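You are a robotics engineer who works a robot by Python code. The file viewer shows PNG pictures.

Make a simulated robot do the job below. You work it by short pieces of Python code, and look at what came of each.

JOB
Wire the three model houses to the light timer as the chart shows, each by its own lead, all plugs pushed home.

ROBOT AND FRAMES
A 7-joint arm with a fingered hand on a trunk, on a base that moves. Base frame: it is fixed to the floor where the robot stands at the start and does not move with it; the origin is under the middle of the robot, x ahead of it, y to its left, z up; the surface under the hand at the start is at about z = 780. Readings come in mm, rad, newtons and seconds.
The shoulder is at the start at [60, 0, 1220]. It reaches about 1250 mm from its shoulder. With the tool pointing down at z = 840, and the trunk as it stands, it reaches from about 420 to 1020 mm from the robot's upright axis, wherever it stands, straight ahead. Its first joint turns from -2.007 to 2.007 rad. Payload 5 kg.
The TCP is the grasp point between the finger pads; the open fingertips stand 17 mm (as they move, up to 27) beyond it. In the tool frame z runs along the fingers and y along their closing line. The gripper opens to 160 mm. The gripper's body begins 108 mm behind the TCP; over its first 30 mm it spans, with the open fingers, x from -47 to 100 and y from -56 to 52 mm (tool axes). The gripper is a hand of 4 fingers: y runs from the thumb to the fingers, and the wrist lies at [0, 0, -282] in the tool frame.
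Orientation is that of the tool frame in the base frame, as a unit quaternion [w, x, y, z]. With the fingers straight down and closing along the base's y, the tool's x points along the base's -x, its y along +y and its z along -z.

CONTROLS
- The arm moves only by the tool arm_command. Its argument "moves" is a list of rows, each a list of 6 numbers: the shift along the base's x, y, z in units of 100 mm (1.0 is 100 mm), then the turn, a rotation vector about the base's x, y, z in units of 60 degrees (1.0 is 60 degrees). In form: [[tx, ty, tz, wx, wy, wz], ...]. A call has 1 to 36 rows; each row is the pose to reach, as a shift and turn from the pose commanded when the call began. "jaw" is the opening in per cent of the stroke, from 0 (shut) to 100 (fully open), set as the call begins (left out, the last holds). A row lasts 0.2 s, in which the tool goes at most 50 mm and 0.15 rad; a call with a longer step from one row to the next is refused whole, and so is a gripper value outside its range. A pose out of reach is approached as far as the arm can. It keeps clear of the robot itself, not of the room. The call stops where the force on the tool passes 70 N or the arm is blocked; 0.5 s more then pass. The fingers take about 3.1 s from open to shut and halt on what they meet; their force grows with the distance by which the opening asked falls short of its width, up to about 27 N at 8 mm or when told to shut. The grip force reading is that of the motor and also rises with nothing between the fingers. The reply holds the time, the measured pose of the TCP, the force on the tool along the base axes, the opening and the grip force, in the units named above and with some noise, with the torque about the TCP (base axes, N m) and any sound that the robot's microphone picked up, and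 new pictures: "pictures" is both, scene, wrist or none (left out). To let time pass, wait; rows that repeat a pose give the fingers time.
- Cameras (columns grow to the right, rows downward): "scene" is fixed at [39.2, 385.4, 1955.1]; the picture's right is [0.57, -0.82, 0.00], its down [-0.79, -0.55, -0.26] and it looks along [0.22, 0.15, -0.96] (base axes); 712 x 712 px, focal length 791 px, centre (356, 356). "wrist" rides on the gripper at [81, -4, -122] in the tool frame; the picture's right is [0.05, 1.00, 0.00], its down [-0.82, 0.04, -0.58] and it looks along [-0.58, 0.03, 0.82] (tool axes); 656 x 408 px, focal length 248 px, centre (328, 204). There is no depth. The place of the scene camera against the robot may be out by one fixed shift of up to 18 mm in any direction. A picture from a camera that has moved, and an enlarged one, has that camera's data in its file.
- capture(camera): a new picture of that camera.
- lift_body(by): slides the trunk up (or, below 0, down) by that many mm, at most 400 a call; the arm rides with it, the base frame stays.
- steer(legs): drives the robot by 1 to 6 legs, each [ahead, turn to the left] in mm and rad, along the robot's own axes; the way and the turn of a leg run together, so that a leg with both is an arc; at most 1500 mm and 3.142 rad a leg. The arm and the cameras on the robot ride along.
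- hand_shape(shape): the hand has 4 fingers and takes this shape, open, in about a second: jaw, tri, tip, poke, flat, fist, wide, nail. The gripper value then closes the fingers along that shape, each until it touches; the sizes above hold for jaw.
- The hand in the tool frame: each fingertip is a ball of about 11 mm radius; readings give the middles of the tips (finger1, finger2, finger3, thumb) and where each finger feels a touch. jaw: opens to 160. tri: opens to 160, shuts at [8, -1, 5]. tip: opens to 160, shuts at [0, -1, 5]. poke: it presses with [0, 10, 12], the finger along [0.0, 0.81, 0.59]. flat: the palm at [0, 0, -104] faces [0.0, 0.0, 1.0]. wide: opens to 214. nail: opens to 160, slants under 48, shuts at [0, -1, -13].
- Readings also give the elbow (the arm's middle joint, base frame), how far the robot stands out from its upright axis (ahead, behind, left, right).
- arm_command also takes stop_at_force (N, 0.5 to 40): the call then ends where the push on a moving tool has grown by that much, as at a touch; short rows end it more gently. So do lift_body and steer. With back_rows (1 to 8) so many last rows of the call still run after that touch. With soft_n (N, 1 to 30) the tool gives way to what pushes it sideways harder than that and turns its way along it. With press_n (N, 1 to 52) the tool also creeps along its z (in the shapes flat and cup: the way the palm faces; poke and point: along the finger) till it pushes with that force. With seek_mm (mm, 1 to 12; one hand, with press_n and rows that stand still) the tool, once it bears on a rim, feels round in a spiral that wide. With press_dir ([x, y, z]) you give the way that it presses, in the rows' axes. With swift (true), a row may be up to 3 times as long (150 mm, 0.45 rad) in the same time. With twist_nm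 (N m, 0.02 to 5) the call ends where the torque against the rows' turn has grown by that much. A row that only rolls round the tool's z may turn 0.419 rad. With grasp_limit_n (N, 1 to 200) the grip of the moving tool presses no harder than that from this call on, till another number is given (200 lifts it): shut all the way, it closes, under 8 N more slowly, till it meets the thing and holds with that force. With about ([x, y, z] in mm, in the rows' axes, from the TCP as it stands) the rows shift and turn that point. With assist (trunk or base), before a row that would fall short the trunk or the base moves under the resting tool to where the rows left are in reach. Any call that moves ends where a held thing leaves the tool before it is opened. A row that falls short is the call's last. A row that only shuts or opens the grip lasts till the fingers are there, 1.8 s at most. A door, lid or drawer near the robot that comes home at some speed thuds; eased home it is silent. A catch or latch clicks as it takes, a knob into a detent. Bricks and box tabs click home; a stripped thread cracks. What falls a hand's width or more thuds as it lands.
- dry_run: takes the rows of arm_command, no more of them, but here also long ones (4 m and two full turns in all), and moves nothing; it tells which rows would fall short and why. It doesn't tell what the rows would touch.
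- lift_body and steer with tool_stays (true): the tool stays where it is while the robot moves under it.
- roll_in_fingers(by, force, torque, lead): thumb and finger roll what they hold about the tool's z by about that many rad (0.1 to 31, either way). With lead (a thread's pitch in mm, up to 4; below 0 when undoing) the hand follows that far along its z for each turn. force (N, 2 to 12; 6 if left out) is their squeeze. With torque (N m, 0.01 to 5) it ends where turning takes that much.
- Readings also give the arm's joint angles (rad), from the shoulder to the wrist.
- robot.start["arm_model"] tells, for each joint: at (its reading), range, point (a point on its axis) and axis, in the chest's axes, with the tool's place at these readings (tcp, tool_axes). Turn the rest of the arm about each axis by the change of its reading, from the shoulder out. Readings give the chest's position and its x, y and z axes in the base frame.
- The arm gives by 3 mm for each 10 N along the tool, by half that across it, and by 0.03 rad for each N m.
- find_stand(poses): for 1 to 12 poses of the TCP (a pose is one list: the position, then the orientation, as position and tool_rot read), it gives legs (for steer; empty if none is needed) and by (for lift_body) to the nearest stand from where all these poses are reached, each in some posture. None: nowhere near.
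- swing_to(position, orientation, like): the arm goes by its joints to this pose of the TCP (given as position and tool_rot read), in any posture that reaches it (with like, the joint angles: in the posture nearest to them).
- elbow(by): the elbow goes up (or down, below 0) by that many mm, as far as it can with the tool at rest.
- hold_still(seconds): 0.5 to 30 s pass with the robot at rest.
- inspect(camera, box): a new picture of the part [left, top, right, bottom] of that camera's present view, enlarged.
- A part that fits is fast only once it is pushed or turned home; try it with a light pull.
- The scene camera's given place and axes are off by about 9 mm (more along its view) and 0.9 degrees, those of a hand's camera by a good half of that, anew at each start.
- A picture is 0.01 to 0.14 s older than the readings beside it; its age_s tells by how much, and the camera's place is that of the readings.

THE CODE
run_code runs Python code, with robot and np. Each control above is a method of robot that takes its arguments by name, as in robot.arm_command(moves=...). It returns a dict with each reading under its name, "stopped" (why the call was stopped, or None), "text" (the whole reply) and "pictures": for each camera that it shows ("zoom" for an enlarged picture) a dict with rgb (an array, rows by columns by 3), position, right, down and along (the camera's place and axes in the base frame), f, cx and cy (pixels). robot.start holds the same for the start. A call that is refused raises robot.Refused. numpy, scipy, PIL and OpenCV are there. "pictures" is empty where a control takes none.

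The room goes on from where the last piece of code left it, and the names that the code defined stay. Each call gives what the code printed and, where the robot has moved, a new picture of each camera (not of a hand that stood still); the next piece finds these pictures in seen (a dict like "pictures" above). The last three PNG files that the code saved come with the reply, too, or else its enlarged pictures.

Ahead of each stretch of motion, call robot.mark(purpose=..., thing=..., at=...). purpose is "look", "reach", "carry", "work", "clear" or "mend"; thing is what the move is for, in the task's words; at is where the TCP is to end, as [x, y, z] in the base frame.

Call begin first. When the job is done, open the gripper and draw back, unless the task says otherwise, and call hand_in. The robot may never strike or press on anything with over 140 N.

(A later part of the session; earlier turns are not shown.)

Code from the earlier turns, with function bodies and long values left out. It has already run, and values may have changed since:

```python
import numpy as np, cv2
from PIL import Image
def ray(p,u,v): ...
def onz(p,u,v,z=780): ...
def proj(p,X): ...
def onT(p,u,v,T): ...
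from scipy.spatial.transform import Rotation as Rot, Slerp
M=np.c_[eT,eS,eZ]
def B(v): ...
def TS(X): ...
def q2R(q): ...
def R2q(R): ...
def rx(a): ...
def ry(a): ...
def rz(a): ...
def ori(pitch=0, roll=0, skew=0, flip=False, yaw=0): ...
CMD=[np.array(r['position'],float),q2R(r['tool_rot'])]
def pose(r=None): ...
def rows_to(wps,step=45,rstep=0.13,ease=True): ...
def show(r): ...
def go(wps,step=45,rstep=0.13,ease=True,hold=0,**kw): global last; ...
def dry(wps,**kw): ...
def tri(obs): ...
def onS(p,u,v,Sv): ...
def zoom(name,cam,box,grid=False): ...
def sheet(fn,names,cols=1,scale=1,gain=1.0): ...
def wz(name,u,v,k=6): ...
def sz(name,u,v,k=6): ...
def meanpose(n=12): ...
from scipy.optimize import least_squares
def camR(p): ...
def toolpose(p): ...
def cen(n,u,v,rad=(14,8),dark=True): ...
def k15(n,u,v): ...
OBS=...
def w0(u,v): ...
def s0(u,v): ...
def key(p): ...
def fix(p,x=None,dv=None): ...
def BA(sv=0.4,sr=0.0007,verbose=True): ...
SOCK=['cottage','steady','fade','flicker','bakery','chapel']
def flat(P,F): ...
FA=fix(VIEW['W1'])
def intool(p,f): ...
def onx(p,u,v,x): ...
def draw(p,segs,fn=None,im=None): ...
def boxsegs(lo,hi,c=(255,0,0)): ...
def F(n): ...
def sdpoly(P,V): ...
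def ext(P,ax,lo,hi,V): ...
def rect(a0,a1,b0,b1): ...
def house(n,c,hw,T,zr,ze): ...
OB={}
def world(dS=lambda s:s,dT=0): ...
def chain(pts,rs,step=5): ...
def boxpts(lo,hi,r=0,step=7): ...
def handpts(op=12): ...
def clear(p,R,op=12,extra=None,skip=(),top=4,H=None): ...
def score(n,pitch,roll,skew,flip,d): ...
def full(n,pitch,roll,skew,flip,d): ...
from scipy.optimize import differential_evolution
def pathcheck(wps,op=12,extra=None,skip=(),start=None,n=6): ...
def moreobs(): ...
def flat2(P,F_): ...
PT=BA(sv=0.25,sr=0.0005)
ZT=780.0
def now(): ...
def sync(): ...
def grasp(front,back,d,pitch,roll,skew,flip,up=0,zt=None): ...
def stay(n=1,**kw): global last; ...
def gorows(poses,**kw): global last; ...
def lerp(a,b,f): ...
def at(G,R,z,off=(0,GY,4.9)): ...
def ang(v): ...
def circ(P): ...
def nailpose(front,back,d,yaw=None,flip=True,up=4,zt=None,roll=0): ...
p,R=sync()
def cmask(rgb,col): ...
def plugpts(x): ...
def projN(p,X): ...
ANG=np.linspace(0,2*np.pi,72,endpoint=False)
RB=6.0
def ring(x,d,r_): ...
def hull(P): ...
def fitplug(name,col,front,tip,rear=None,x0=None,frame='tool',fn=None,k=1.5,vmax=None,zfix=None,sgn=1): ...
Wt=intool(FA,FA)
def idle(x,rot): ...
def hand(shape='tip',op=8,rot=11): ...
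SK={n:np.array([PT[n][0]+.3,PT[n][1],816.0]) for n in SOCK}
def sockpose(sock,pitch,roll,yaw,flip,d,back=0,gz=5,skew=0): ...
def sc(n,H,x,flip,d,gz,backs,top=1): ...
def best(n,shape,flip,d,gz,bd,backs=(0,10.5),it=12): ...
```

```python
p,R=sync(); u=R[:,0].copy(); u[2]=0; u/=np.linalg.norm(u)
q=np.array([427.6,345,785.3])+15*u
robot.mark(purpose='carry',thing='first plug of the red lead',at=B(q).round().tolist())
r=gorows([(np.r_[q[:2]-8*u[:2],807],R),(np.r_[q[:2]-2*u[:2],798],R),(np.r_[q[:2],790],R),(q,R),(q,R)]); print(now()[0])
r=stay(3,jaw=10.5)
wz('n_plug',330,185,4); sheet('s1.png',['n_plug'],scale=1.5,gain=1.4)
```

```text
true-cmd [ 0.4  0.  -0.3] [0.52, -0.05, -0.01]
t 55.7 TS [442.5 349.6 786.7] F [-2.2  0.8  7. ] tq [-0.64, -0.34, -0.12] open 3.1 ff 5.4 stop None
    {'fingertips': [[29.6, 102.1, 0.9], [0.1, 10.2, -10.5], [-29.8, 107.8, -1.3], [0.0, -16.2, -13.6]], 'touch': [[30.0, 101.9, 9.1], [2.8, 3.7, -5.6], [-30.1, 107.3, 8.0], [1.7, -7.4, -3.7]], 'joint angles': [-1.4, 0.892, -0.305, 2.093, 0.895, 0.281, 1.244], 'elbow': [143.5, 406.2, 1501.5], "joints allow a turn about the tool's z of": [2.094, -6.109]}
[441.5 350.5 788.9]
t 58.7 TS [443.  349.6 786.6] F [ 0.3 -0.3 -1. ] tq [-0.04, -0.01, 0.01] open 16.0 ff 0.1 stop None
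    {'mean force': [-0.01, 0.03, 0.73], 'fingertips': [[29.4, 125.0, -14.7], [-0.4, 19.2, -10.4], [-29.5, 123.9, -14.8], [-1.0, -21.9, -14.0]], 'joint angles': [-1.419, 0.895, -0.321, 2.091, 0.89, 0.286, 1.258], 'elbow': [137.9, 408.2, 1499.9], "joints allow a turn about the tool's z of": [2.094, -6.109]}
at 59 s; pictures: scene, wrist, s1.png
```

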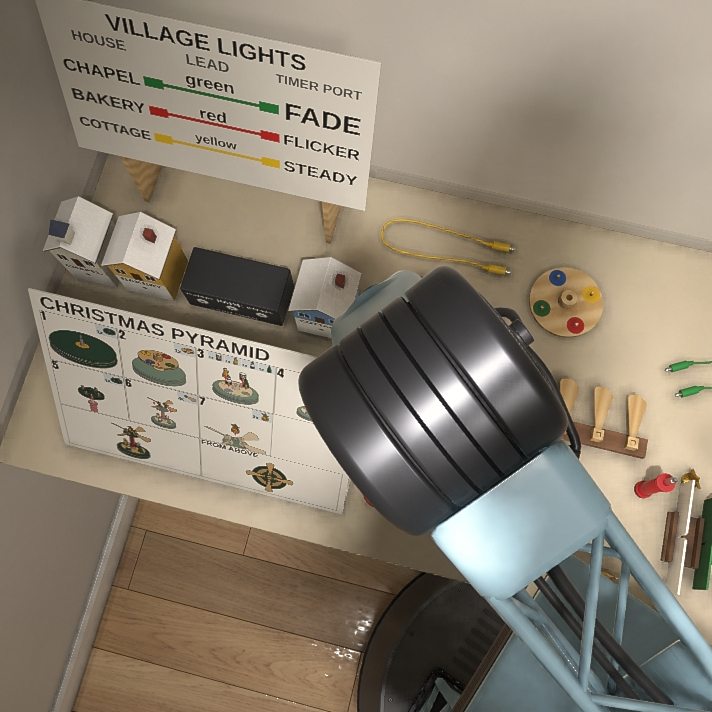

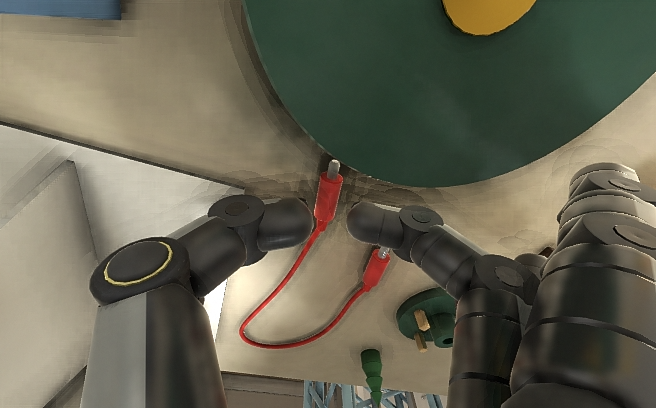

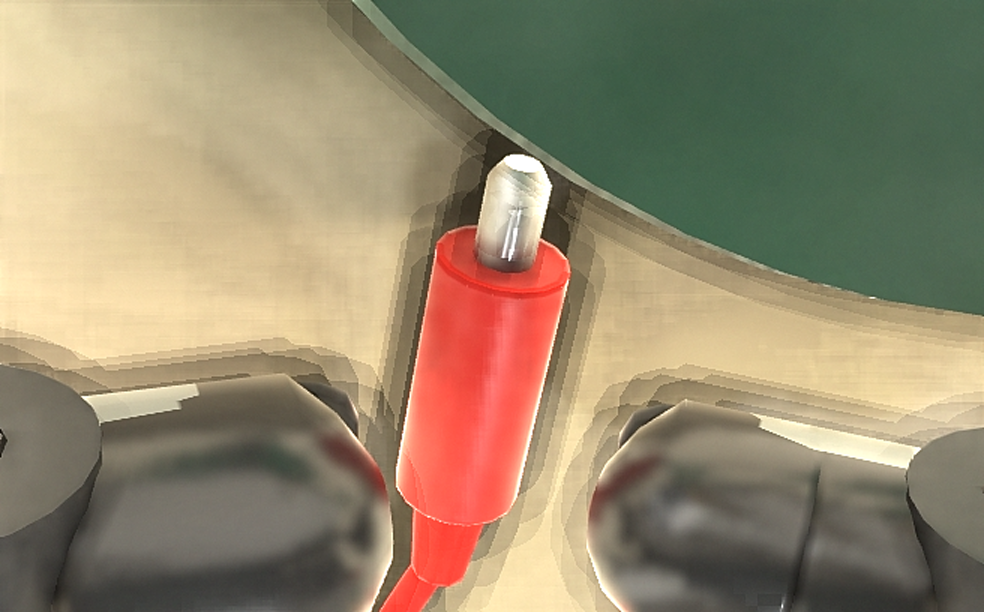

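```python
f=F('n_plug'); fr=TS(onz(f,503/1.5,260/1.5,786)); bk=TS(onz(f,456/1.5,490/1.5,786)); print(fr,bk,ang(fr-bk),np.linalg.norm(fr-bk))
p,R=sync()
pn,Rn=nailpose(fr,bk,35,up=1); print(pn)
robot.mark(purpose='reach',thing='sleeve of the red plug',at=B(pn).round().tolist())
r=gorows([(np.r_[(p[:2]+pn[:2])/2,786],Rn),(np.r_[pn[:2],784],Rn),(pn+[0,0,1],Rn),(pn+[0,0,1],Rn)]); p,R=sync()
r=gorows([(np.r_[pn[:2],p[2]-1],Rn)]*4,press_n=3); print(now()[0]-pn)
wz('n_plug2',330,185,4); sheet('s1.png',['n_plug2'],scale=1.5,gain=1.4)
```

```text
[460.6 357.2 786. ] [435.1 352.8 786. ] 9.86394523899762 25.862496474747044
true-cmd [0.9 1.8 3.3] [-1.4, -0.87, -0.04]
[426.3 350.2 781.5]
t 60.0 TS [425.2 345.3 778.7] F [1.3 0.  5.3] tq [-0.17, -0.04, 0.01] open 17.2 ff 0.1 stop None
    {'fingertips': [[29.8, 125.7, -16.3], [-0.3, 18.1, -13.0], [-30.2, 124.9, -15.0], [0.3, -21.0, -13.9]], 'touch': [None, [-0.3, 17.6, -1.4], [-29.8, 125.0, -4.2], [3.2, -17.6, -0.6]], 'joint angles': [-1.333, 0.89, -0.23, 2.126, 1.018, 0.243, 1.213], 'elbow': [167.0, 399.1, 1504.3], "joints allow a turn about the tool's z of": [2.094, -6.283]}
true-cmd [-1.2 -2.1 -3.4] [1.38, 0.72, 0.44]
t 61.3 TS [427.1 347.5 779.4] F [ 0.1 -0.9  4.8] tq [-0.06, -0.01, 0.0] open 17.3 ff 0.1 stop None
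    {'mean force': [-0.56, -1.26, 5.14], 'fingertips': [[30.4, 124.7, -13.9], [-0.3, 20.3, -10.7], [-30.2, 124.9, -15.0], [0.3, -21.0, -13.9]], 'touch': [None, [-0.2, 17.4, -1.3], None, [-0.2, -21.2, -1.5]], 'joint angles': [-1.389, 0.897, -0.278, 2.119, 1.007, 0.258, 1.267], 'elbow': [148.7, 408.0, 1503.7], "joints allow a turn about the tool's z of": [1.92, -6.283]}
[-0.9 -0.5 -2.5]
at 61 s; pictures: scene, wrist, s1.png
```

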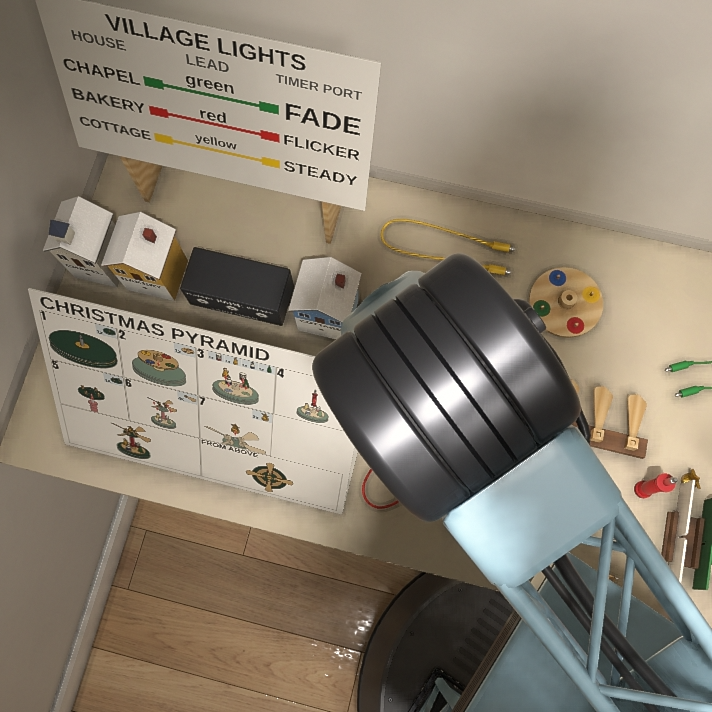

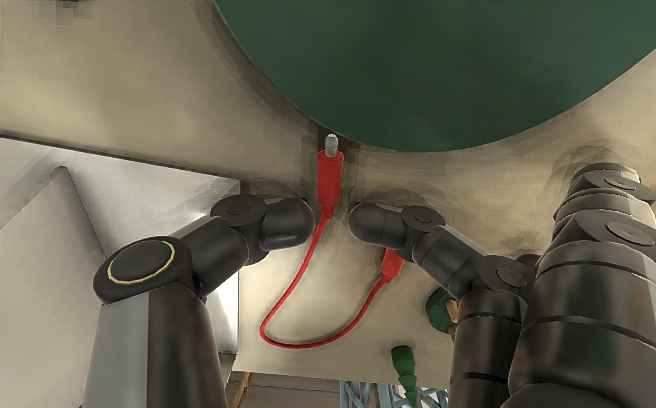

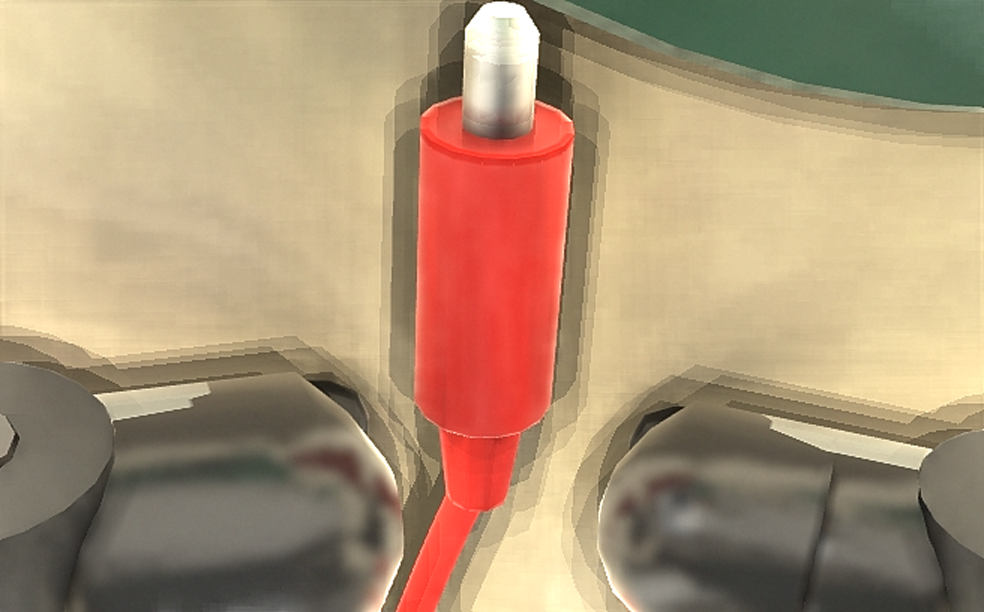

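```python
r=stay(1,jaw=0,grasp_limit_n=5,press_n=3); print(now()[0])
wz('n_plug3',330,185,4)
p,R=now(); CMD[:]=[B(p),M@R]
robot.mark(purpose='carry',thing='first plug of the red lead',at=B(p+[0,0,36]).round().tolist())
r=gorows([(p+[0,0,z],R) for z in (4,12,20,28,36,36,36)]); print(now()[0])
wz('n_plug4',330,185,4); sheet('s1.png',['n_plug3','n_plug4'],scale=1.5,gain=1.4)
```

```text
t 62.0 TS [427.1 347.7 779.2] F [0.8 0.5 2.5] tq [0.0, 0.01, 0.02] open 6.7 ff 0.0 stop None
    {'fingertips': [[30.0, 122.6, -12.9], [0.1, 12.9, -11.8], [-30.2, 124.9, -15.0], [-0.3, -16.2, -13.8]], 'touch': [None, [-0.2, 12.8, -1.1], None, [-0.7, -16.2, -1.0]], 'joint angles': [-1.386, 0.897, -0.276, 2.119, 1.007, 0.258, 1.265], 'elbow': [148.5, 407.0, 1499.4], "joints allow a turn about the tool's z of": [1.92, -6.283]}
[425.5 350.1 778.8]
t 64.0 TS [428.7 349.3 813.7] F [-0.3  0.4 -0.6] tq [-0.02, -0.03, -0.01] open 0.0 ff 3.9 stop None
    {'mean force': [-0.24, -0.34, -0.22], 'fingertips': [[29.8, 104.4, 0.2], [-0.3, 8.7, -11.5], [-29.4, 104.0, -0.4], [0.4, -14.1, -13.5]], 'touch': [None, [0.7, 0.1, -7.6], None, [0.8, -4.2, -8.6]], 'joint angles': [-1.447, 0.838, -0.353, 2.138, 0.955, 0.325, 1.323], 'elbow': [125.1, 394.1, 1524.1], "joints allow a turn about the tool's z of": [1.92, -6.283]}
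[428.5 350.2 814.4]
at 64 s; pictures: scene, wrist, s1.png
```

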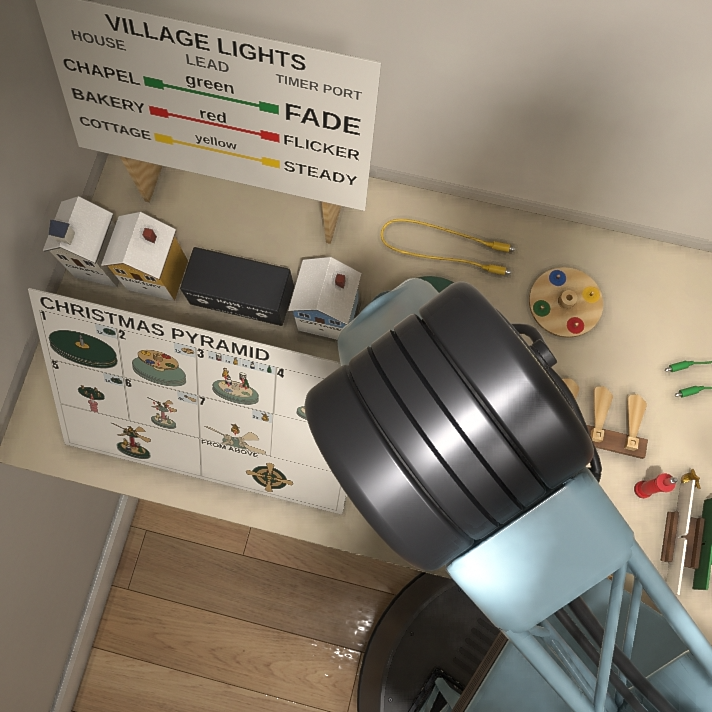

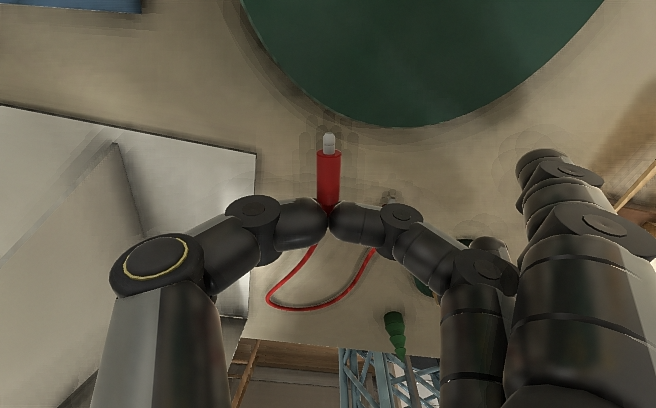

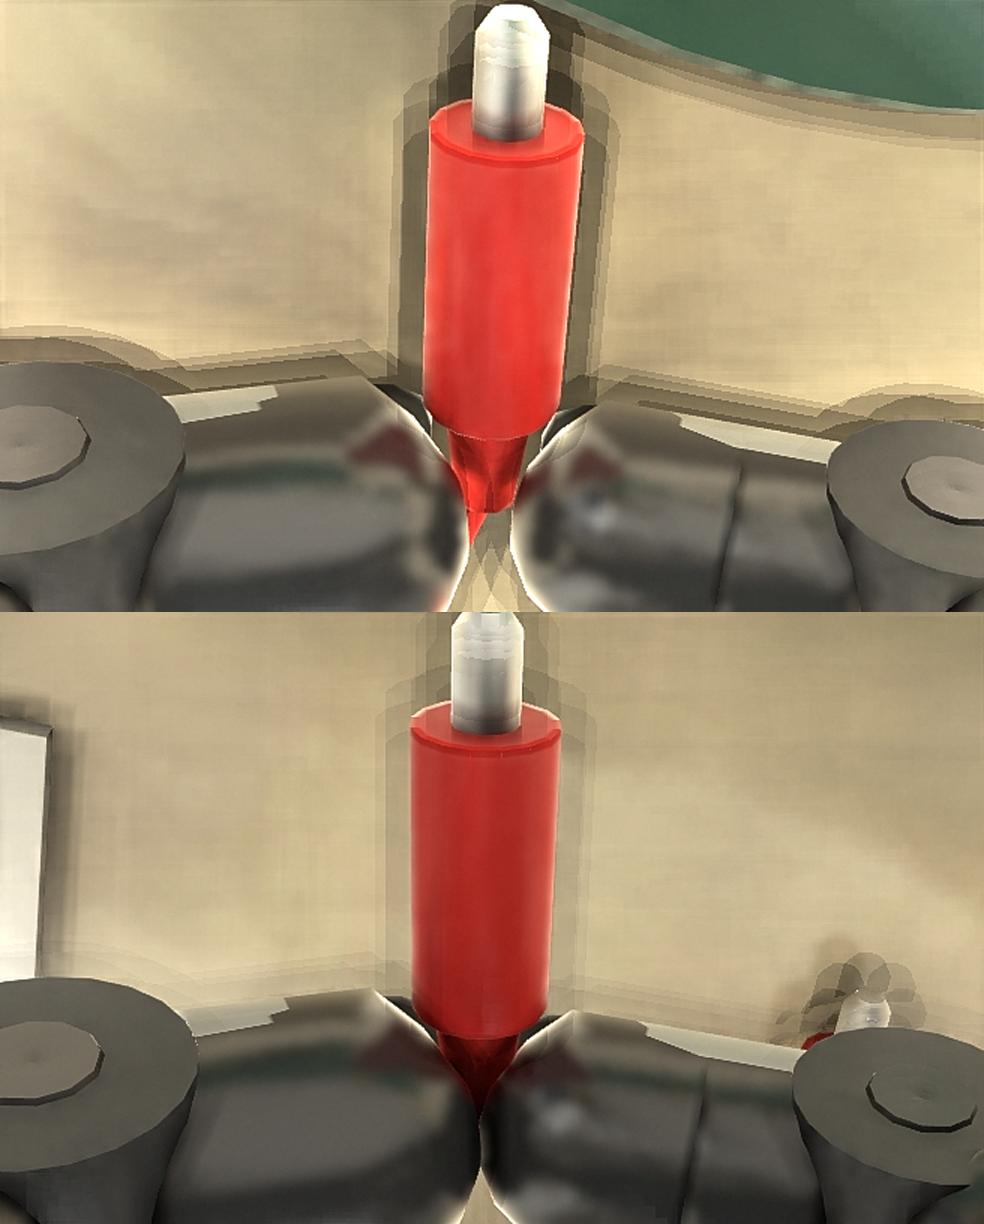

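```python
from scipy.ndimage import map_coordinates as mc
RB=5.95
def fitplug(name,col,front,tip,rear=None,x0=None,frame='tool',fn=None,k=1.5,vmax=None,vmin=None,zfix=None,wp=1.5):
    f=F(name); p=intool(f,f) if frame=='tool' else dict(f,position=TS(f['position']),right=TS(f['right']),down=TS(f['down']),along=TS(f['along']))
    rgb=f['rgb']; front=np.array(front)/k; tip=None if tip is None else np.array(tip)/k
    def r0(x):
        c,a_,_,_=plugpts(x); o=list(proj(p,c)-front)
        if tip is not None: o+=list(proj(p,c+9*a_)-tip)
        if rear is not None: o+=list(proj(p,c-26*a_)-np.array(rear)/k)
        return np.array(o)
    x0=np.array(x0,float)
    x=least_squares(lambda x:np.r_[r0(x),(x[2]-x0[2])*1,(x[4]-x0[4])*20],x0).x
    val,thr=cmask(rgb,col); im=cv2.GaussianBlur(rgb.astype(np.float32),(0,0),0.6); lum=im.mean(2)
    def sil(x): return hull(projN(p,np.vstack([ring(x,0,RB-.6),ring(x,-0.6,RB),ring(x,-25.4,RB),ring(x,-26,RB-.6)])))
    for it in range(4):
        Hh=sil(x); Hp=hull(projN(p,np.vstack([ring(x,0,3.1),ring(x,9,3.1)]))); Hr=hull(projN(p,np.vstack([ring(x,-26,4),ring(x,-36,4)])))
        ctr=Hh.mean(0); E=[]; w=14 if it==0 else 7
        for a_,b_ in zip(Hh,np.roll(Hh,-1,0)):
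            L=np.linalg.norm(b_-a_); n=np.array([b_[1]-a_[1],a_[0]-b_[0]])/max(L,1e-9); n*=np.sign(n@(a_-ctr))
            for t in np.arange(0,L,4):
                q=a_+(b_-a_)*t/max(L,1e-9)
                if sdpoly(q[None],Hp)[0]<3 or sdpoly(q[None],Hr)[0]<2 or not(w<q[0]<rgb.shape[1]-w and w<q[1]<rgb.shape[0]-w) or (vmax and q[1]>vmax/k) or (vmin and q[1]<vmin/k): continue
                s=np.arange(-w,w+.1,.25); Q=q+np.outer(s,n); cc_=[Q[:,1]-.5,Q[:,0]-.5]; v=mc(val,cc_,order=1); lo=mc(lum,cc_,order=1)
                vi,vo=v[:6].mean(),v[-6:].mean()
                if vi<thr or vo>thr or vi-vo<0.1 or lo[-6:].mean()<40: continue
                i=np.argmax(v<(vi+vo)/2); g=-np.gradient(lo); j=np.arange(max(0,i-4),min(len(s),i+12))
                jj=j[np.argmax(g[j])]
                E.append(Q[jj] if g[jj]>0.8 else Q[min(i+3,len(s)-1)])
        E=np.array(E)
        def rs(x):
            o=np.r_[sdpoly(E,sil(x))/0.6*min(1,np.sqrt(60/len(E))),r0(x)/wp]
            return o if zfix is None else np.r_[o,(x[2]-zfix)*20,x[4]*500]
        s=least_squares(rs,x,loss='soft_l1',x_scale=[1,1,1,.03,.03],jac=lambda x:np.array([(rs(x+h)-rs(x-h))/(2*h.sum()) for h in np.diag([.05,.05,.05,.002,.002])]).T); x=s.x
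    c,a_,_,_=plugpts(x)
    print(name,'front',c.round(2).tolist(),'yaw',round(np.degrees(x[3]),1),'pitch',round(np.degrees(x[4]),1),'tip',(c+9*a_).round(2).tolist(),'rear',(c-26*a_).round(1).tolist(),'n',len(E),'rms',round(float(np.sqrt(np.mean(s.fun[:len(E)]**2))),2),'pick',r0(x).round(1).tolist())
    if fn:
        im=cv2.resize(np.clip(rgb*1.3,0,255).astype(np.uint8),None,fx=k,fy=k,interpolation=cv2.INTER_CUBIC)
        for d,r_ in((0,5.4),(-26,5.4),(9,1.7),(7.3,2.75),(0,2.75),(-36,2.8)): cv2.polylines(im,[np.round((projN(p,ring(x,d,r_))*k-.5)*8).astype(np.int32)],True,(0,255,255),1,cv2.LINE_AA,3)
        for q in E: cv2.circle(im,tuple(np.round(q*k-.5).astype(int)),1,(0,0,255),-1)
        Image.fromarray(im).save(fn)
    return c,a_,x
o=fitplug('c_red','red',(756,174),(744,51),(792,487),x0=[409,310,786,0.2,0],frame='table')
o=fitplug('n_plug2','red',(497,127),(504,10),x0=[460,357,786,0.2,0],frame='table',fn='s2.png')
wz('n_plug5',329,171,4.6)
sheet('s3.png',['n_plug5'],scale=1.5,gain=1.3)
o=fitplug('n_plug4','red',(486,724-612),None,x0=[35,-1,2,0,0.2],fn='s1.png')
```

```text
c_red front [410.2, 310.58, 787.43] yaw 11.7 pitch 0.2 tip [419.01, 312.4, 787.46] rear [384.7, 305.3, 787.3] n 139 rms 0.48 pick [0.2, -2.9, -0.6, -2.0, -1.0, -0.6]
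n_plug2 front [460.52, 357.66, 785.01] yaw 9.5 pitch -2.0 tip [469.39, 359.15, 784.7] rear [434.9, 353.4, 785.9] n 133 rms 0.46 pick [0.6, -5.7, 0.2, -4.7]
n_plug4 front [35.48, -3.07, -2.26] yaw -1.7 pitch 8.0 tip [44.39, -3.34, -1.0] rear [9.7, -2.3, -5.9] n 136 rms 0.96 pick [0.1, -5.3]
at 64 s; pictures: s2.png, s3.png, s1.png
```

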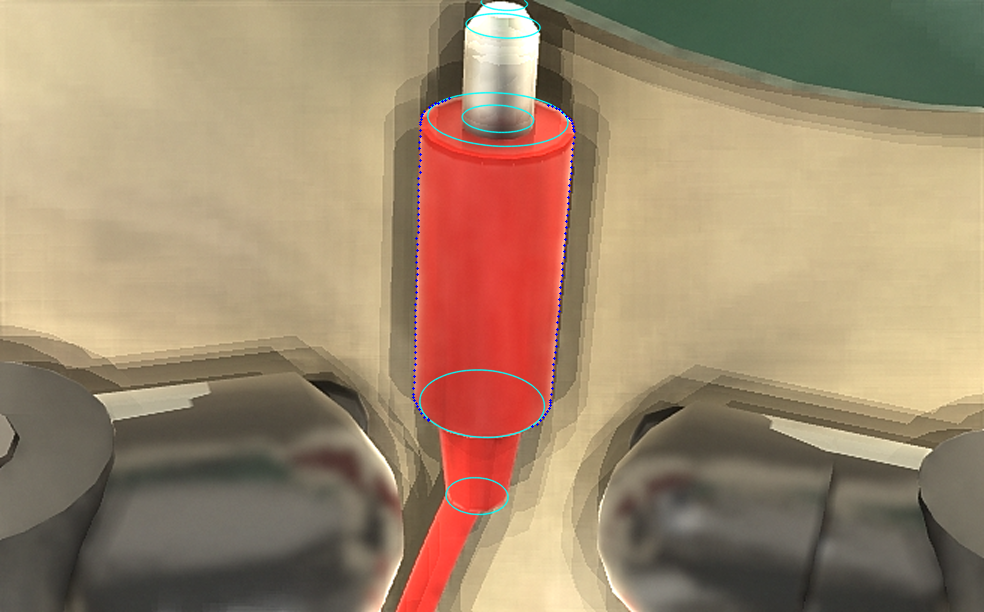

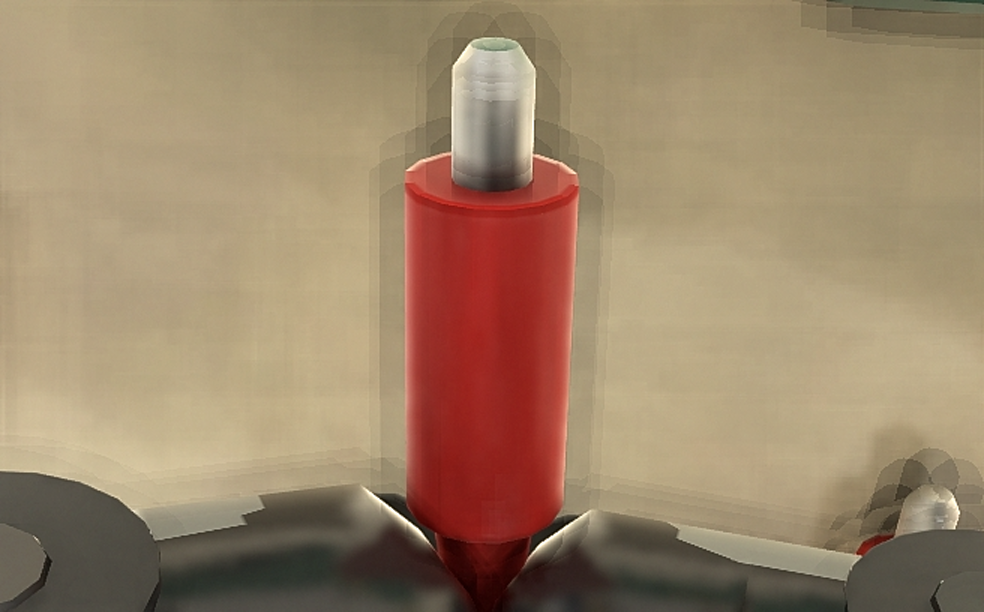

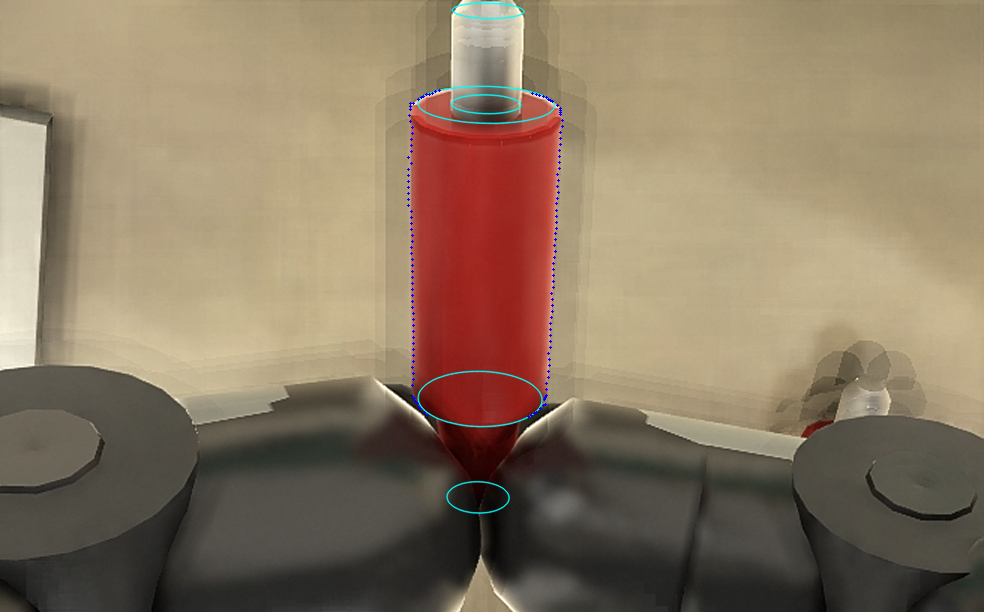

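```python
r=stay(4,jaw=0,grasp_limit_n=9)
wz('o_plug',329,171,4.6); sheet('s1.png',['o_plug'],scale=1.5,gain=1.3)
def plugspheres(c,a_):
    return {'plug':np.array([np.r_[c+a_*t,6] for t in np.arange(-22,-3,3.)]+[np.r_[c+a_*t,2.8] for t in(0,3,6.2)]+[np.r_[c+np.array([0,6*np.cos(q),6*np.sin(q)]),0] for q in np.linspace(0,6.28,10)])}
def pathcheck(wps,H,skip=(),start=None,n=5):
    cur=start or (TS(CMD[0]),M.T@CMD[1]); worst=[]
    for i,(p,R) in enumerate(wps):
        p=np.array(p,float); rv=Rot.from_matrix(R@cur[1].T).as_rotvec()
        k=max(2,int(np.linalg.norm(p-cur[0])/n+np.linalg.norm(rv)*200/n)); w=[]
        for f in np.linspace(0,1,k+1)[1:]:
            w.append(clear(cur[0]*(1-f)+p*f,Rot.from_rotvec(rv*f).as_matrix()@cur[1],skip=skip,top=1,H=H)[0]+(round(float(f),2),))
        worst.append(min(w)); cur=(p,R)
    return worst
c=np.array([35.3,-3,-3.]); a_=np.array([1,-0.03,0.07]); a_/=np.linalg.norm(a_)
HN=hand('nail',0); HN.update(plugspheres(c,a_))
def O(pitch,roll,yaw,flip=True): return ori(pitch,roll,0,flip,yaw)
wA=[([432,345,900],O(0,0,8)),([440,345,1060],O(0,0,4)),([455,440,1115],O(-1,0,0)),([470,560,1075],O(-2,0,-3)),([476,650,990],O(-4,0,-5)),([474,678,915],O(-4,0,-5)),([464,680,885],O(-4,0,-5))]
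print(pathcheck(wA,HN)); print(len(rows_to(wA,step=35)[0]),dry(wA,step=35))
```

```text
t 64.8 TS [428.7 349.3 813.9] F [-0.7 -0.1 -0.6] tq [0.01, -0.0, -0.06] open 0.0 ff 4.7 stop None
    {'mean force': [0.08, -0.15, 0.09], 'fingertips': [[29.6, 106.9, -1.2], [-0.3, 8.7, -11.5], [-29.6, 106.3, -1.3], [0.4, -14.1, -13.5]], 'touch': [None, [1.4, 1.2, -7.8], None, [0.6, -4.4, -8.0]], 'joint angles': [-1.447, 0.838, -0.353, 2.138, 0.955, 0.325, 1.323], 'elbow': [125.1, 394.1, 1524.1], "joints allow a turn about the tool's z of": [1.92, -6.283]}
[(3.4, 'palm', 'placard', 0.89), (3.3, 'palm', 'placard', 0.18), (35, '-', '-', 0.04), (35, '-', '-', 0.04), (27.9, 'f3', 'placard', 0.38), (21.2, 'blk', 'placard', 1.0), (12.9, 'blk', 'placard', 1.0)]
23 every row is in reach
fingertips at the last pose, as now bent (base frame): [[253.0, 705.0, 883.0], [198.0, 791.0, 896.0], [196.0, 688.0, 888.0], [192.0, 813.0, 898.0]]
at 65 s; pictures: scene, wrist, s1.png
```

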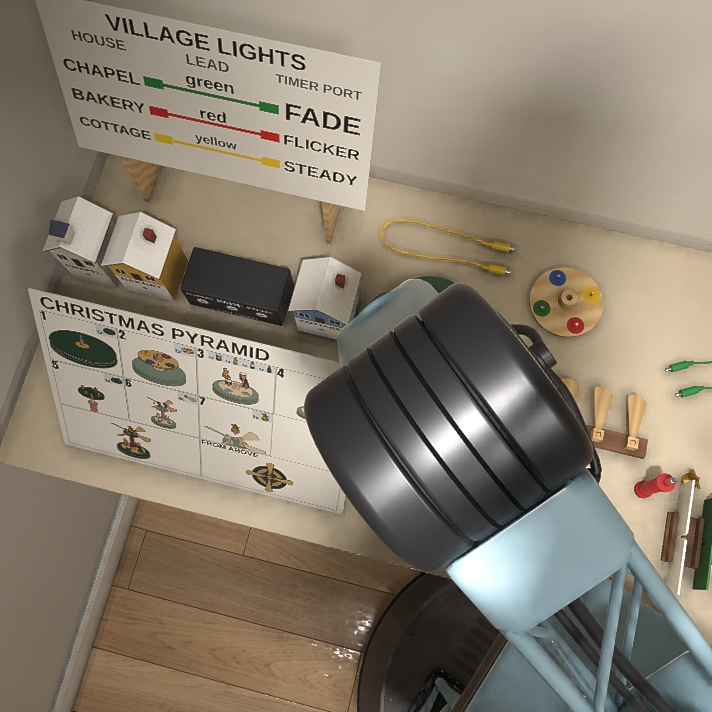

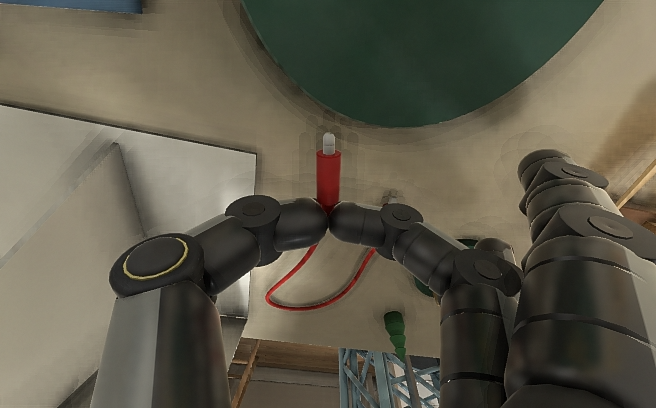

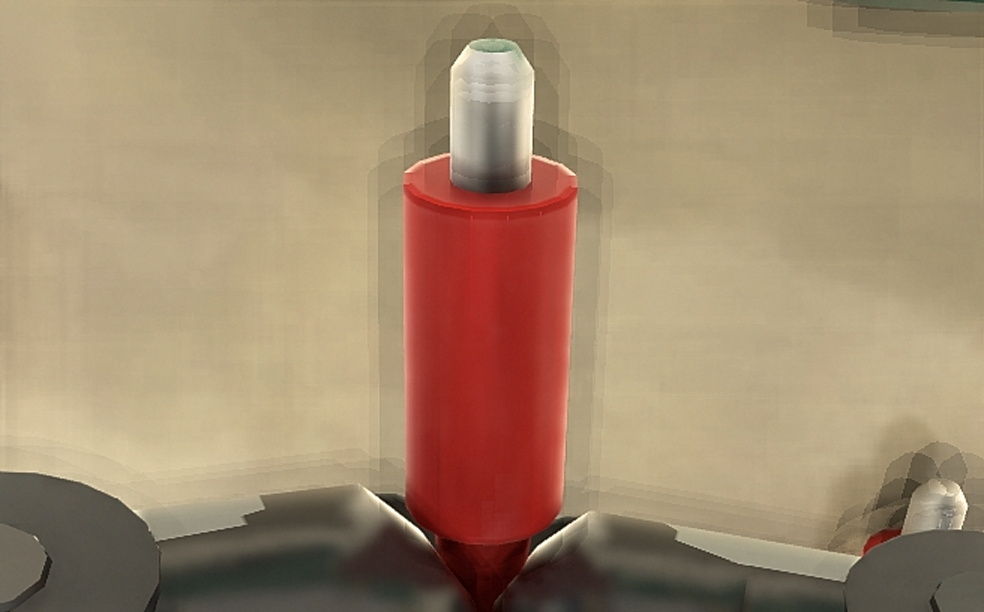

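```python
p,R=sync()
wA=[([438,340,880],O(0,0,7)),([445,335,1050],O(0,0,4)),([460,430,1115],O(-1,0,0)),([474,560,1075],O(-2,0,-3)),([476,650,1000],O(-4,0,-5))]
print(pathcheck(wA,HN))
robot.mark(purpose='carry',thing='first plug of the red lead to the FLICKER port',at=B([460,683,812]).round().tolist())
r=go(wA,step=30,hold=1); print(now()[0])
```

```text
true-cmd [ 2.9  0.1 -0.3] [0.08, -0.09, 0.05]
[(9.3, 'palm', 'placard', 0.8), (9.2, 'palm', 'placard', 0.08), (35, '-', '-', 0.04), (35, '-', '-', 0.03), (30.3, 'f3', 'placard', 0.44)]
t 70.5 TS [473.3 648.1 999.8] F [ 0.6 -0.8  0.5] tq [-0.02, -0.02, 0.01] open 0.0 ff 5.1 stop None
    {'fingertips': [[30.0, 108.7, -3.2], [-0.3, 8.7, -11.5], [-30.0, 109.1, -2.8], [0.4, -14.1, -13.5]], 'touch': [None, [-0.1, 1.3, -7.8], None, [0.9, -4.5, -7.7]], 'joint angles': [-1.532, 0.862, -0.297, 1.368, 0.342, 0.997, 2.426], 'elbow': [89.9, 406.1, 1512.1], "joints allow a turn about the tool's z of": [0.698, -6.283]}
[471.9 649.4 999.3]
at 71 s; pictures: scene, wrist
```

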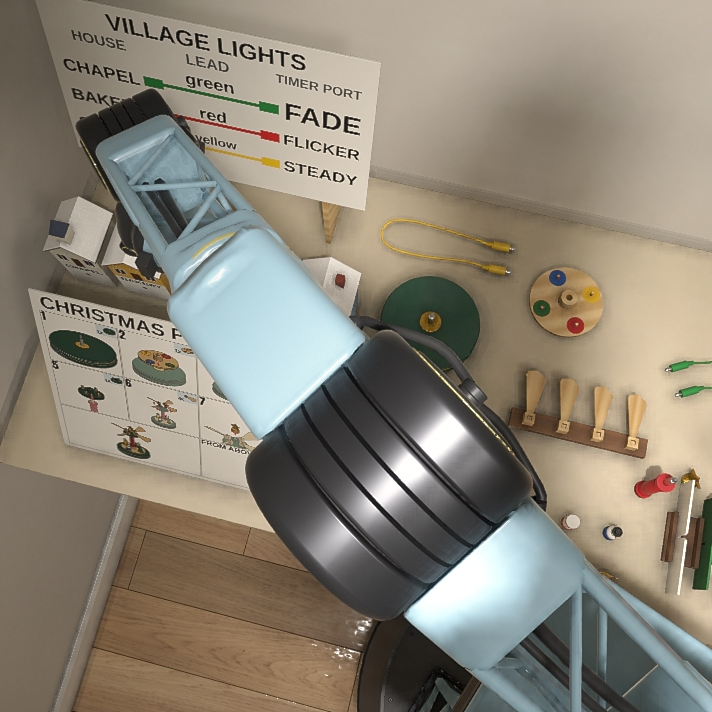

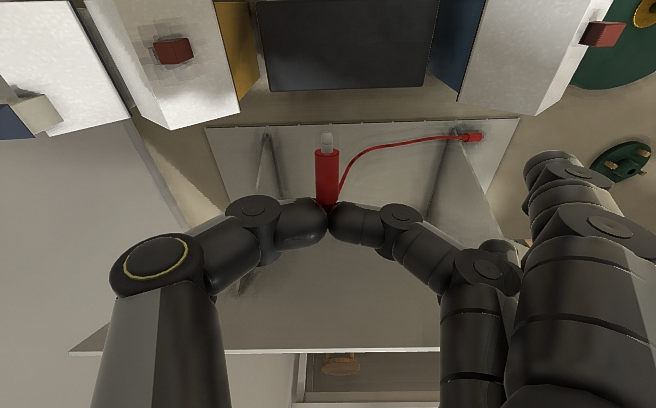

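```python
wz('p_timL',265,88); wz('p_timR',435,88); wz('p_bak',150,112); wz('p_bak2',235,108); wz('p_cot',515,110); wz('p_chap',70,120); wz('p_topL',85,345); wz('p_plateL',225,135)
sheet('s1.png',['p_timL','p_timR','p_bak','p_bak2'],cols=2,gain=1.15); sheet('s2.png',['p_cot','p_chap','p_topL','p_plateL'],cols=2,gain=1.15)
OB['disc']=(2,ZT,805,[(549+75*np.cos(a_),341+75*np.sin(a_)) for a_ in np.linspace(0,2*np.pi,24,endpoint=False)])
HO=hand('nail',18,0)
def feas(T_,S_,hd,flip=True,z=None):
    on=np.hypot(T_-549,S_-341)<70; z=(806 if on else (783.5 if (T_<436 and S_>400) else 780.5)) if z is None else z
    return clear([T_,S_,z],O(0,0,hd,flip),H=HO,skip=('table','plate')+(('disc',) if on else()),top=1)[0]
for hd in (-60,-75,-90,-105):
    print('heading',hd,' S=',list(range(360,441,10)))
    for T_ in range(410,541,10): print(T_,' '.join('%5.0f'%feas(T_,S_,hd)[0] for S_ in range(360,441,10)))
```

```text
heading -60  S= [360, 370, 380, 390, 400, 410, 420, 430, 440]
410    -6   -14   -21   -27   -29   -26   -26   -26   -26
420    -2   -10   -16   -20   -22   -20   -20   -20   -20
430    -1    -3    -9   -12   -14   -12   -12   -12   -12
440    -8    -3    -1    -4    -5    -5   -12   -18   -18
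450   -16   -10    -3     5     4    -2   -12   -22   -28
460   -18   -16    -9    -1     0    -2   -12   -22   -32
470   -21   -19   -15    -6    -5    -8   -12   -22   -32
480   -22   -22   -18   -10    -7   -12   -15   -22   -32
490    14    20   -22   -14    -7   -12   -15   -22   -32
500    20    27    24    16   -10   -12   -15   -22   -27
510    19    29    22    12   -13   -12   -15   -19   -23
520    16    26    22    12     2   -12   -15   -19   -19
530    16    23    22    13     5   -17   -15   -19   -19
540    10    15    22    18     9     2   -13   -17   -19
heading -75  S= [360, 370, 380, 390, 400, 410, 420, 430, 440]
410    -6   -14   -21   -27   -29   -26   -26   -26   -26
420    -2   -10   -16   -20   -22   -20   -20   -20   -20
430   -10    -6    -9   -12   -14   -12   -12   -12   -15
440   -18   -14    -8    -4    -5    -5    -5    -6   -16
450   -18   -18   -14    -7    -1    -3    -4    -6   -16
460   -20   -19   -18   -14    -5    -8   -11   -12   -16
470   -22   -21   -19   -18    -9    -8   -12   -16   -19
480   -22   -22   -21   -19   -13    -8   -12   -16   -19
490    16    26   -22   -21   -15    -8   -12   -16   -19
500    15    25    30    20   -17    -8   -12   -16   -19
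510    13    22    30    20   -19    -9   -12   -16   -19
520    10    20    30    22    13   -11   -12   -15   -19
530    10    20    30    23    15   -12   -12   -14   -19
540    12    19    27    19    12     8   -11   -13   -18
heading -90  S= [360, 370, 380, 390, 400, 410, 420, 430, 440]
410    -6   -14   -21   -27   -29   -26   -26   -26   -26
420    -8   -10   -16   -20   -22   -20   -20   -20   -20
430   -14   -13    -9   -12   -14   -12   -12   -12   -12
440   -18   -18   -15   -11    -5    -5    -5    -5    -5
450   -19   -18   -18   -17   -11    -4    -7   -12   -14
460   -21   -20   -19   -18   -16    -9    -7   -12   -15
470   -22   -22   -21   -19   -18   -13    -7   -12   -15
480   -22   -22   -22   -21   -18   -16    -7   -12   -15
490     3    13   -22   -22   -20   -18    -8   -12   -15
500     3    13    23    32   -21   -18    -9   -12   -15
510     4    13    23    25   -22   -18    -8   -12   -15
520     4    14    24    19    14   -17    -7   -12   -15
530     4    14    24    17    11   -17    -8   -12   -15
540     7    16    26    17    11     6   -10   -16   -18
heading -105  S= [360, 370, 380, 390, 400, 410, 420, 430, 440]
410    -6   -14   -21   -27   -29   -26   -26   -26   -26
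420    -8   -10   -16   -20   -22   -20   -20   -20   -20
430   -14   -14   -12   -12   -14   -12   -12   -13   -13
440   -18   -18   -18   -15   -11    -6    -9   -13   -13
450   -19   -18   -18   -18   -17   -12    -9   -13   -13
460   -21   -20   -20   -18   -18   -16   -10   -13   -12
470   -22   -22   -21   -20   -19   -18   -14   -13   -12
480   -22   -22   -22   -22   -20   -18   -17   -13   -12
490   -12    -2   -22   -22   -21   -19   -18   -13   -13
500   -12    -2     8    18   -22   -20   -18   -13   -15
510    -9     1    10    20   -22   -21   -18   -12   -16
520    -5     5    14    16    10   -22   -18   -12   -18
530    -2     8    17    10     3   -22   -16   -17   -19
540     2    10    15     6    -3    -8   -16   -18   -19
at 71 s; pictures: s1.png, s2.png
```

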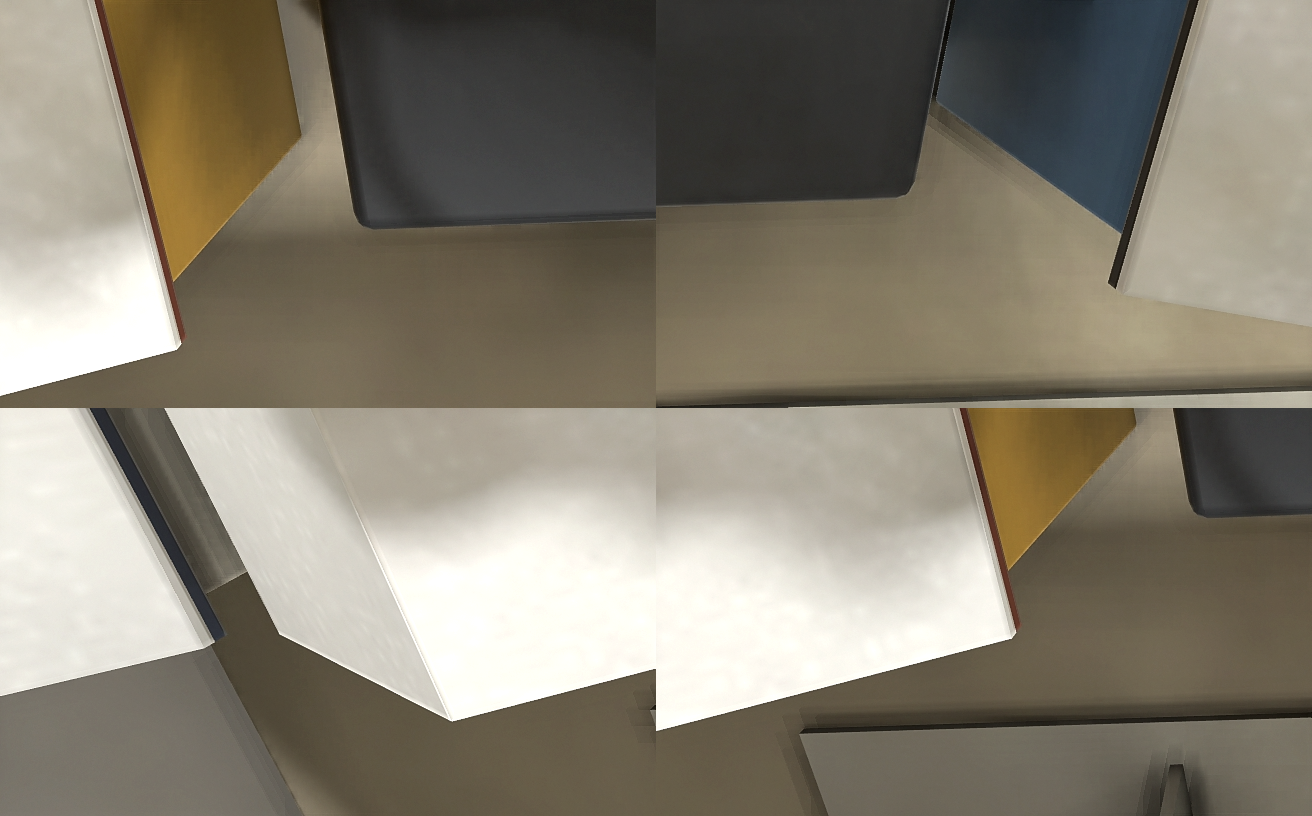

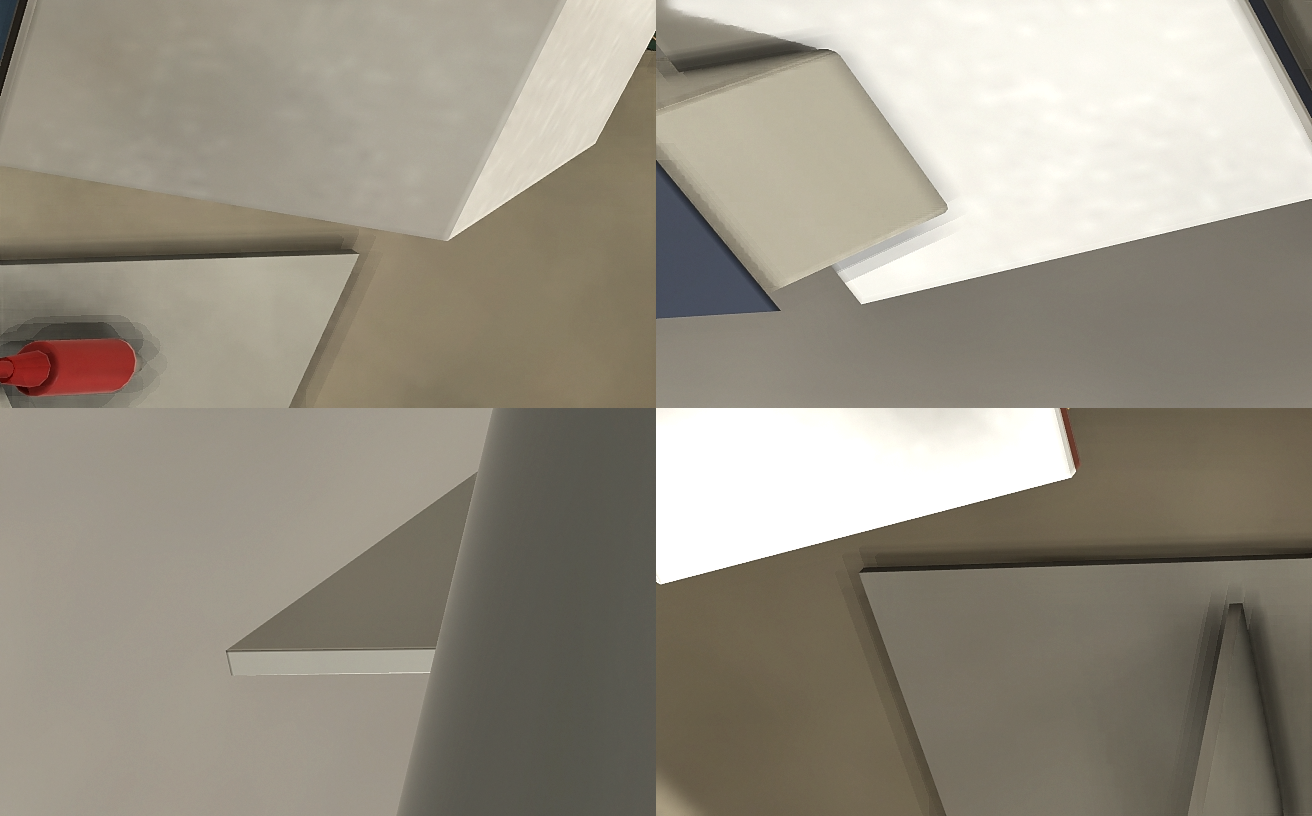

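```python
OBS['bakridge'].append(('p_bak',452,312)); OBS['cotridge'].append(('p_cot',448,240)); OBS['chapridge'].append(('p_chap',206,303)); OBS['plate'].append(('p_cot',359,254))
OBS['topL'].append(('p_topL',227,243)); OBS['rib2'].append(('p_plateL',587,196)); OBS['cotBL'].append(('p_timR',281,101))
OBS['spireR']=[('z1',173,316),('p_chap',124,311)]; OBS['plateL']=[('p_plateL',205,165),('b_wall',241,202)]
import io,contextlib
buf=io.StringIO()
with contextlib.redirect_stdout(buf): PT=BA(sv=0.4,sr=0.0006)
print('\n'.join(l for l in buf.getvalue().split('\n') if 'p_' in l or l.split(' ')[0] in SOCK+['cost','x','sd','cotBR','r1f'] or l.startswith('[(')))
f=F('p_timL'); print('timer L',TS(onz(f,357,215,852)),TS(onz(f,375,227,852)),'R',TS(onz(F('p_timR'),259,183,852)),TS(onz(F('p_timR'),240,197,852)))
print('B',TS(onz(F('p_cot'),5,369,789)),TS(onz(F('p_cot'),122,366,789)))
wB=[([482,540,1080],O(-2,0,-3)),([492,460,1160],O(0,0,0)),([515,385,1192],O(0,0,0)),([540,348,1192],O(0,0,0))]
print(pathcheck(wB,HN),dry(wB,step=25))
```

```text
cottage [495.  495.  816.2] [('z3', [0.0, -0.6]), ('b_cot', [-0.4, -0.4])]
steady [495.2 586.9 816.1] [('z2', [0.1, -0.4]), ('b_tim', [-0.2, -0.4])]
fade [495.1 633.  816.1] [('z2', [0.1, -0.3]), ('b_tim', [-0.1, -0.3])]
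flicker [495.  679.  816.1] [('z2', [0.1, -0.2]), ('b_tim', [-0.0, -0.3])]
bakery [494.5 770.1 816.1] [('z1', [0.0, -0.1]), ('b_tim', [0.2, -0.1]), ('a_spire', [-0.3, 0.0])]
chapel [494.4 860.3 815.9] [('z1', [0.1, 0.0]), ('b_tim', [1.0, 0.2])]
cotBR [495.9 456.5 780.6] [('z3', [-0.7, 0.1]), ('b_cot', [-0.5, 0.2]), ('w1b', [-0.6, 0.1])]
cotBL [495.7 533.5 780.2] [('z3', [0.5, 0.0]), ('b_cot', [0.3, -0.0]), ('p_timR', [-0.2, 0.0])]
plate [435.9 400.1 783.1] [('s_corner', [0.5, -0.8]), ('a_red', [-0.5, 0.7]), ('b_plate', [-0.4, 0.5]), ('c_plate', [-0.7, 1.3]), ('p_cot', [0.3, -0.3])]
topL [ 394.9  819.9 1043.8] [('s_cornerL', [0.5, 0.6]), ('a_top', [-0.1, -0.3]), ('b_top', [0.1, 0.2]), ('p_topL', [-0.4, 0.1])]
r1f [401.4 349.3 786.3] [('z5', [-0.1, 3.2]), ('a_red', [0.5, 0.4]), ('b_red', [0.5, 0.7]), ('c_red', [0.5, -0.5])]
rib2 [425.1 734.3 783.1] [('b_rib', [-0.9, 0.4]), ('w1a', [-0.7, 1.1]), ('p_plateL', [-0.2, 0.7])]
bakridge [491.  770.  925.3] [('z1', [-0.8, -0.1]), ('b_far', [0.9, 0.6]), ('a_spire', [-0.6, -0.5]), ('p_bak', [0.4, -0.3])]
chapridge [490.8 860.1 930.2] [('z1', [-1.1, -0.6]), ('b_far', [0.5, 0.7]), ('a_spire', [0.1, 0.0]), ('p_chap', [0.6, -0.1])]
cotridge [491.3 494.9 920.5] [('z3', [-0.3, -1.2]), ('b_far', [-0.6, -0.9]), ('p_cot', [0.4, 0.2])]
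spireR [497.5 848.7 948.2] [('z1', [0.8, 1.6]), ('p_chap', [-0.5, -0.1])]
plateL [435.3 819.2 783.3] [('p_plateL', [-0.0, 0.3]), ('b_wall', [-0.3, 0.4])]
cost 34.5022146106178 133
x [ -2.9   1.6 -20.7  10.    2.9   5.2   2.3  -2.1   8.7  -2.8   0.2   2.6] 
sd [1.5 1.9 1.3 1.5 1.3 1.  0.3 0.5 0.5 0.7 0.8 0.9]
[((np.float64(295.8), np.float64(803.1), np.float64(1115.4)), [0.21, -0.07, 0.33, -0.13, 0.07, -0.03]), ((np.float64(309.5), np.float64(355.9), np.float64(958.6)), [-0.4, 0.51, 0.02, 1.05, 0.42, 0.18]), ((np.float64(310.7), np.float64(463.0), np.float64(958.6)), [0.22, -0.22, 0.22, 0.15, -0.01, 0.19]), ((np.float64(361.8), np.float64(267.5), np.float64(1011.5)), [-0.02, 0.09, -0.57, -0.66, -0.43, -0.14]), ((np.float64(554.9), np.float64(36.5), np.float64(1233.8)), [-0.04, -0.24, -0.07, -0.19, 0.02, 0.03])]
cottage sd [0.3 0.5 0.7]
steady sd [0.3 0.6 0.7]
fade sd [0.4 0.7 0.7]
flicker sd [0.4 0.7 0.8]
bakery sd [0.4 0.9 0.8]
chapel sd [0.5 1.1 0.8]
timer L [498.6 706.4 852. ] [496.7 703.8 852. ] R [498.8 559.6 852. ] [496.8 562.2 852. ]
B [413.9 472.9 789. ] [413.8 446.6 789. ]
[(32.9, 'f3', 'placard', 0.14), (35, '-', '-', 0.04), (35, '-', '-', 0.06), (35, '-', '-', 0.12)] every row is in reach
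fingertips at the last pose, as now bent (base frame): [[448.0, 424.0, 1195.0], [384.0, 506.0, 1204.0], [392.0, 402.0, 1195.0], [376.0, 528.0, 1206.0]]
at 71 s; pictures: scene, wrist
```

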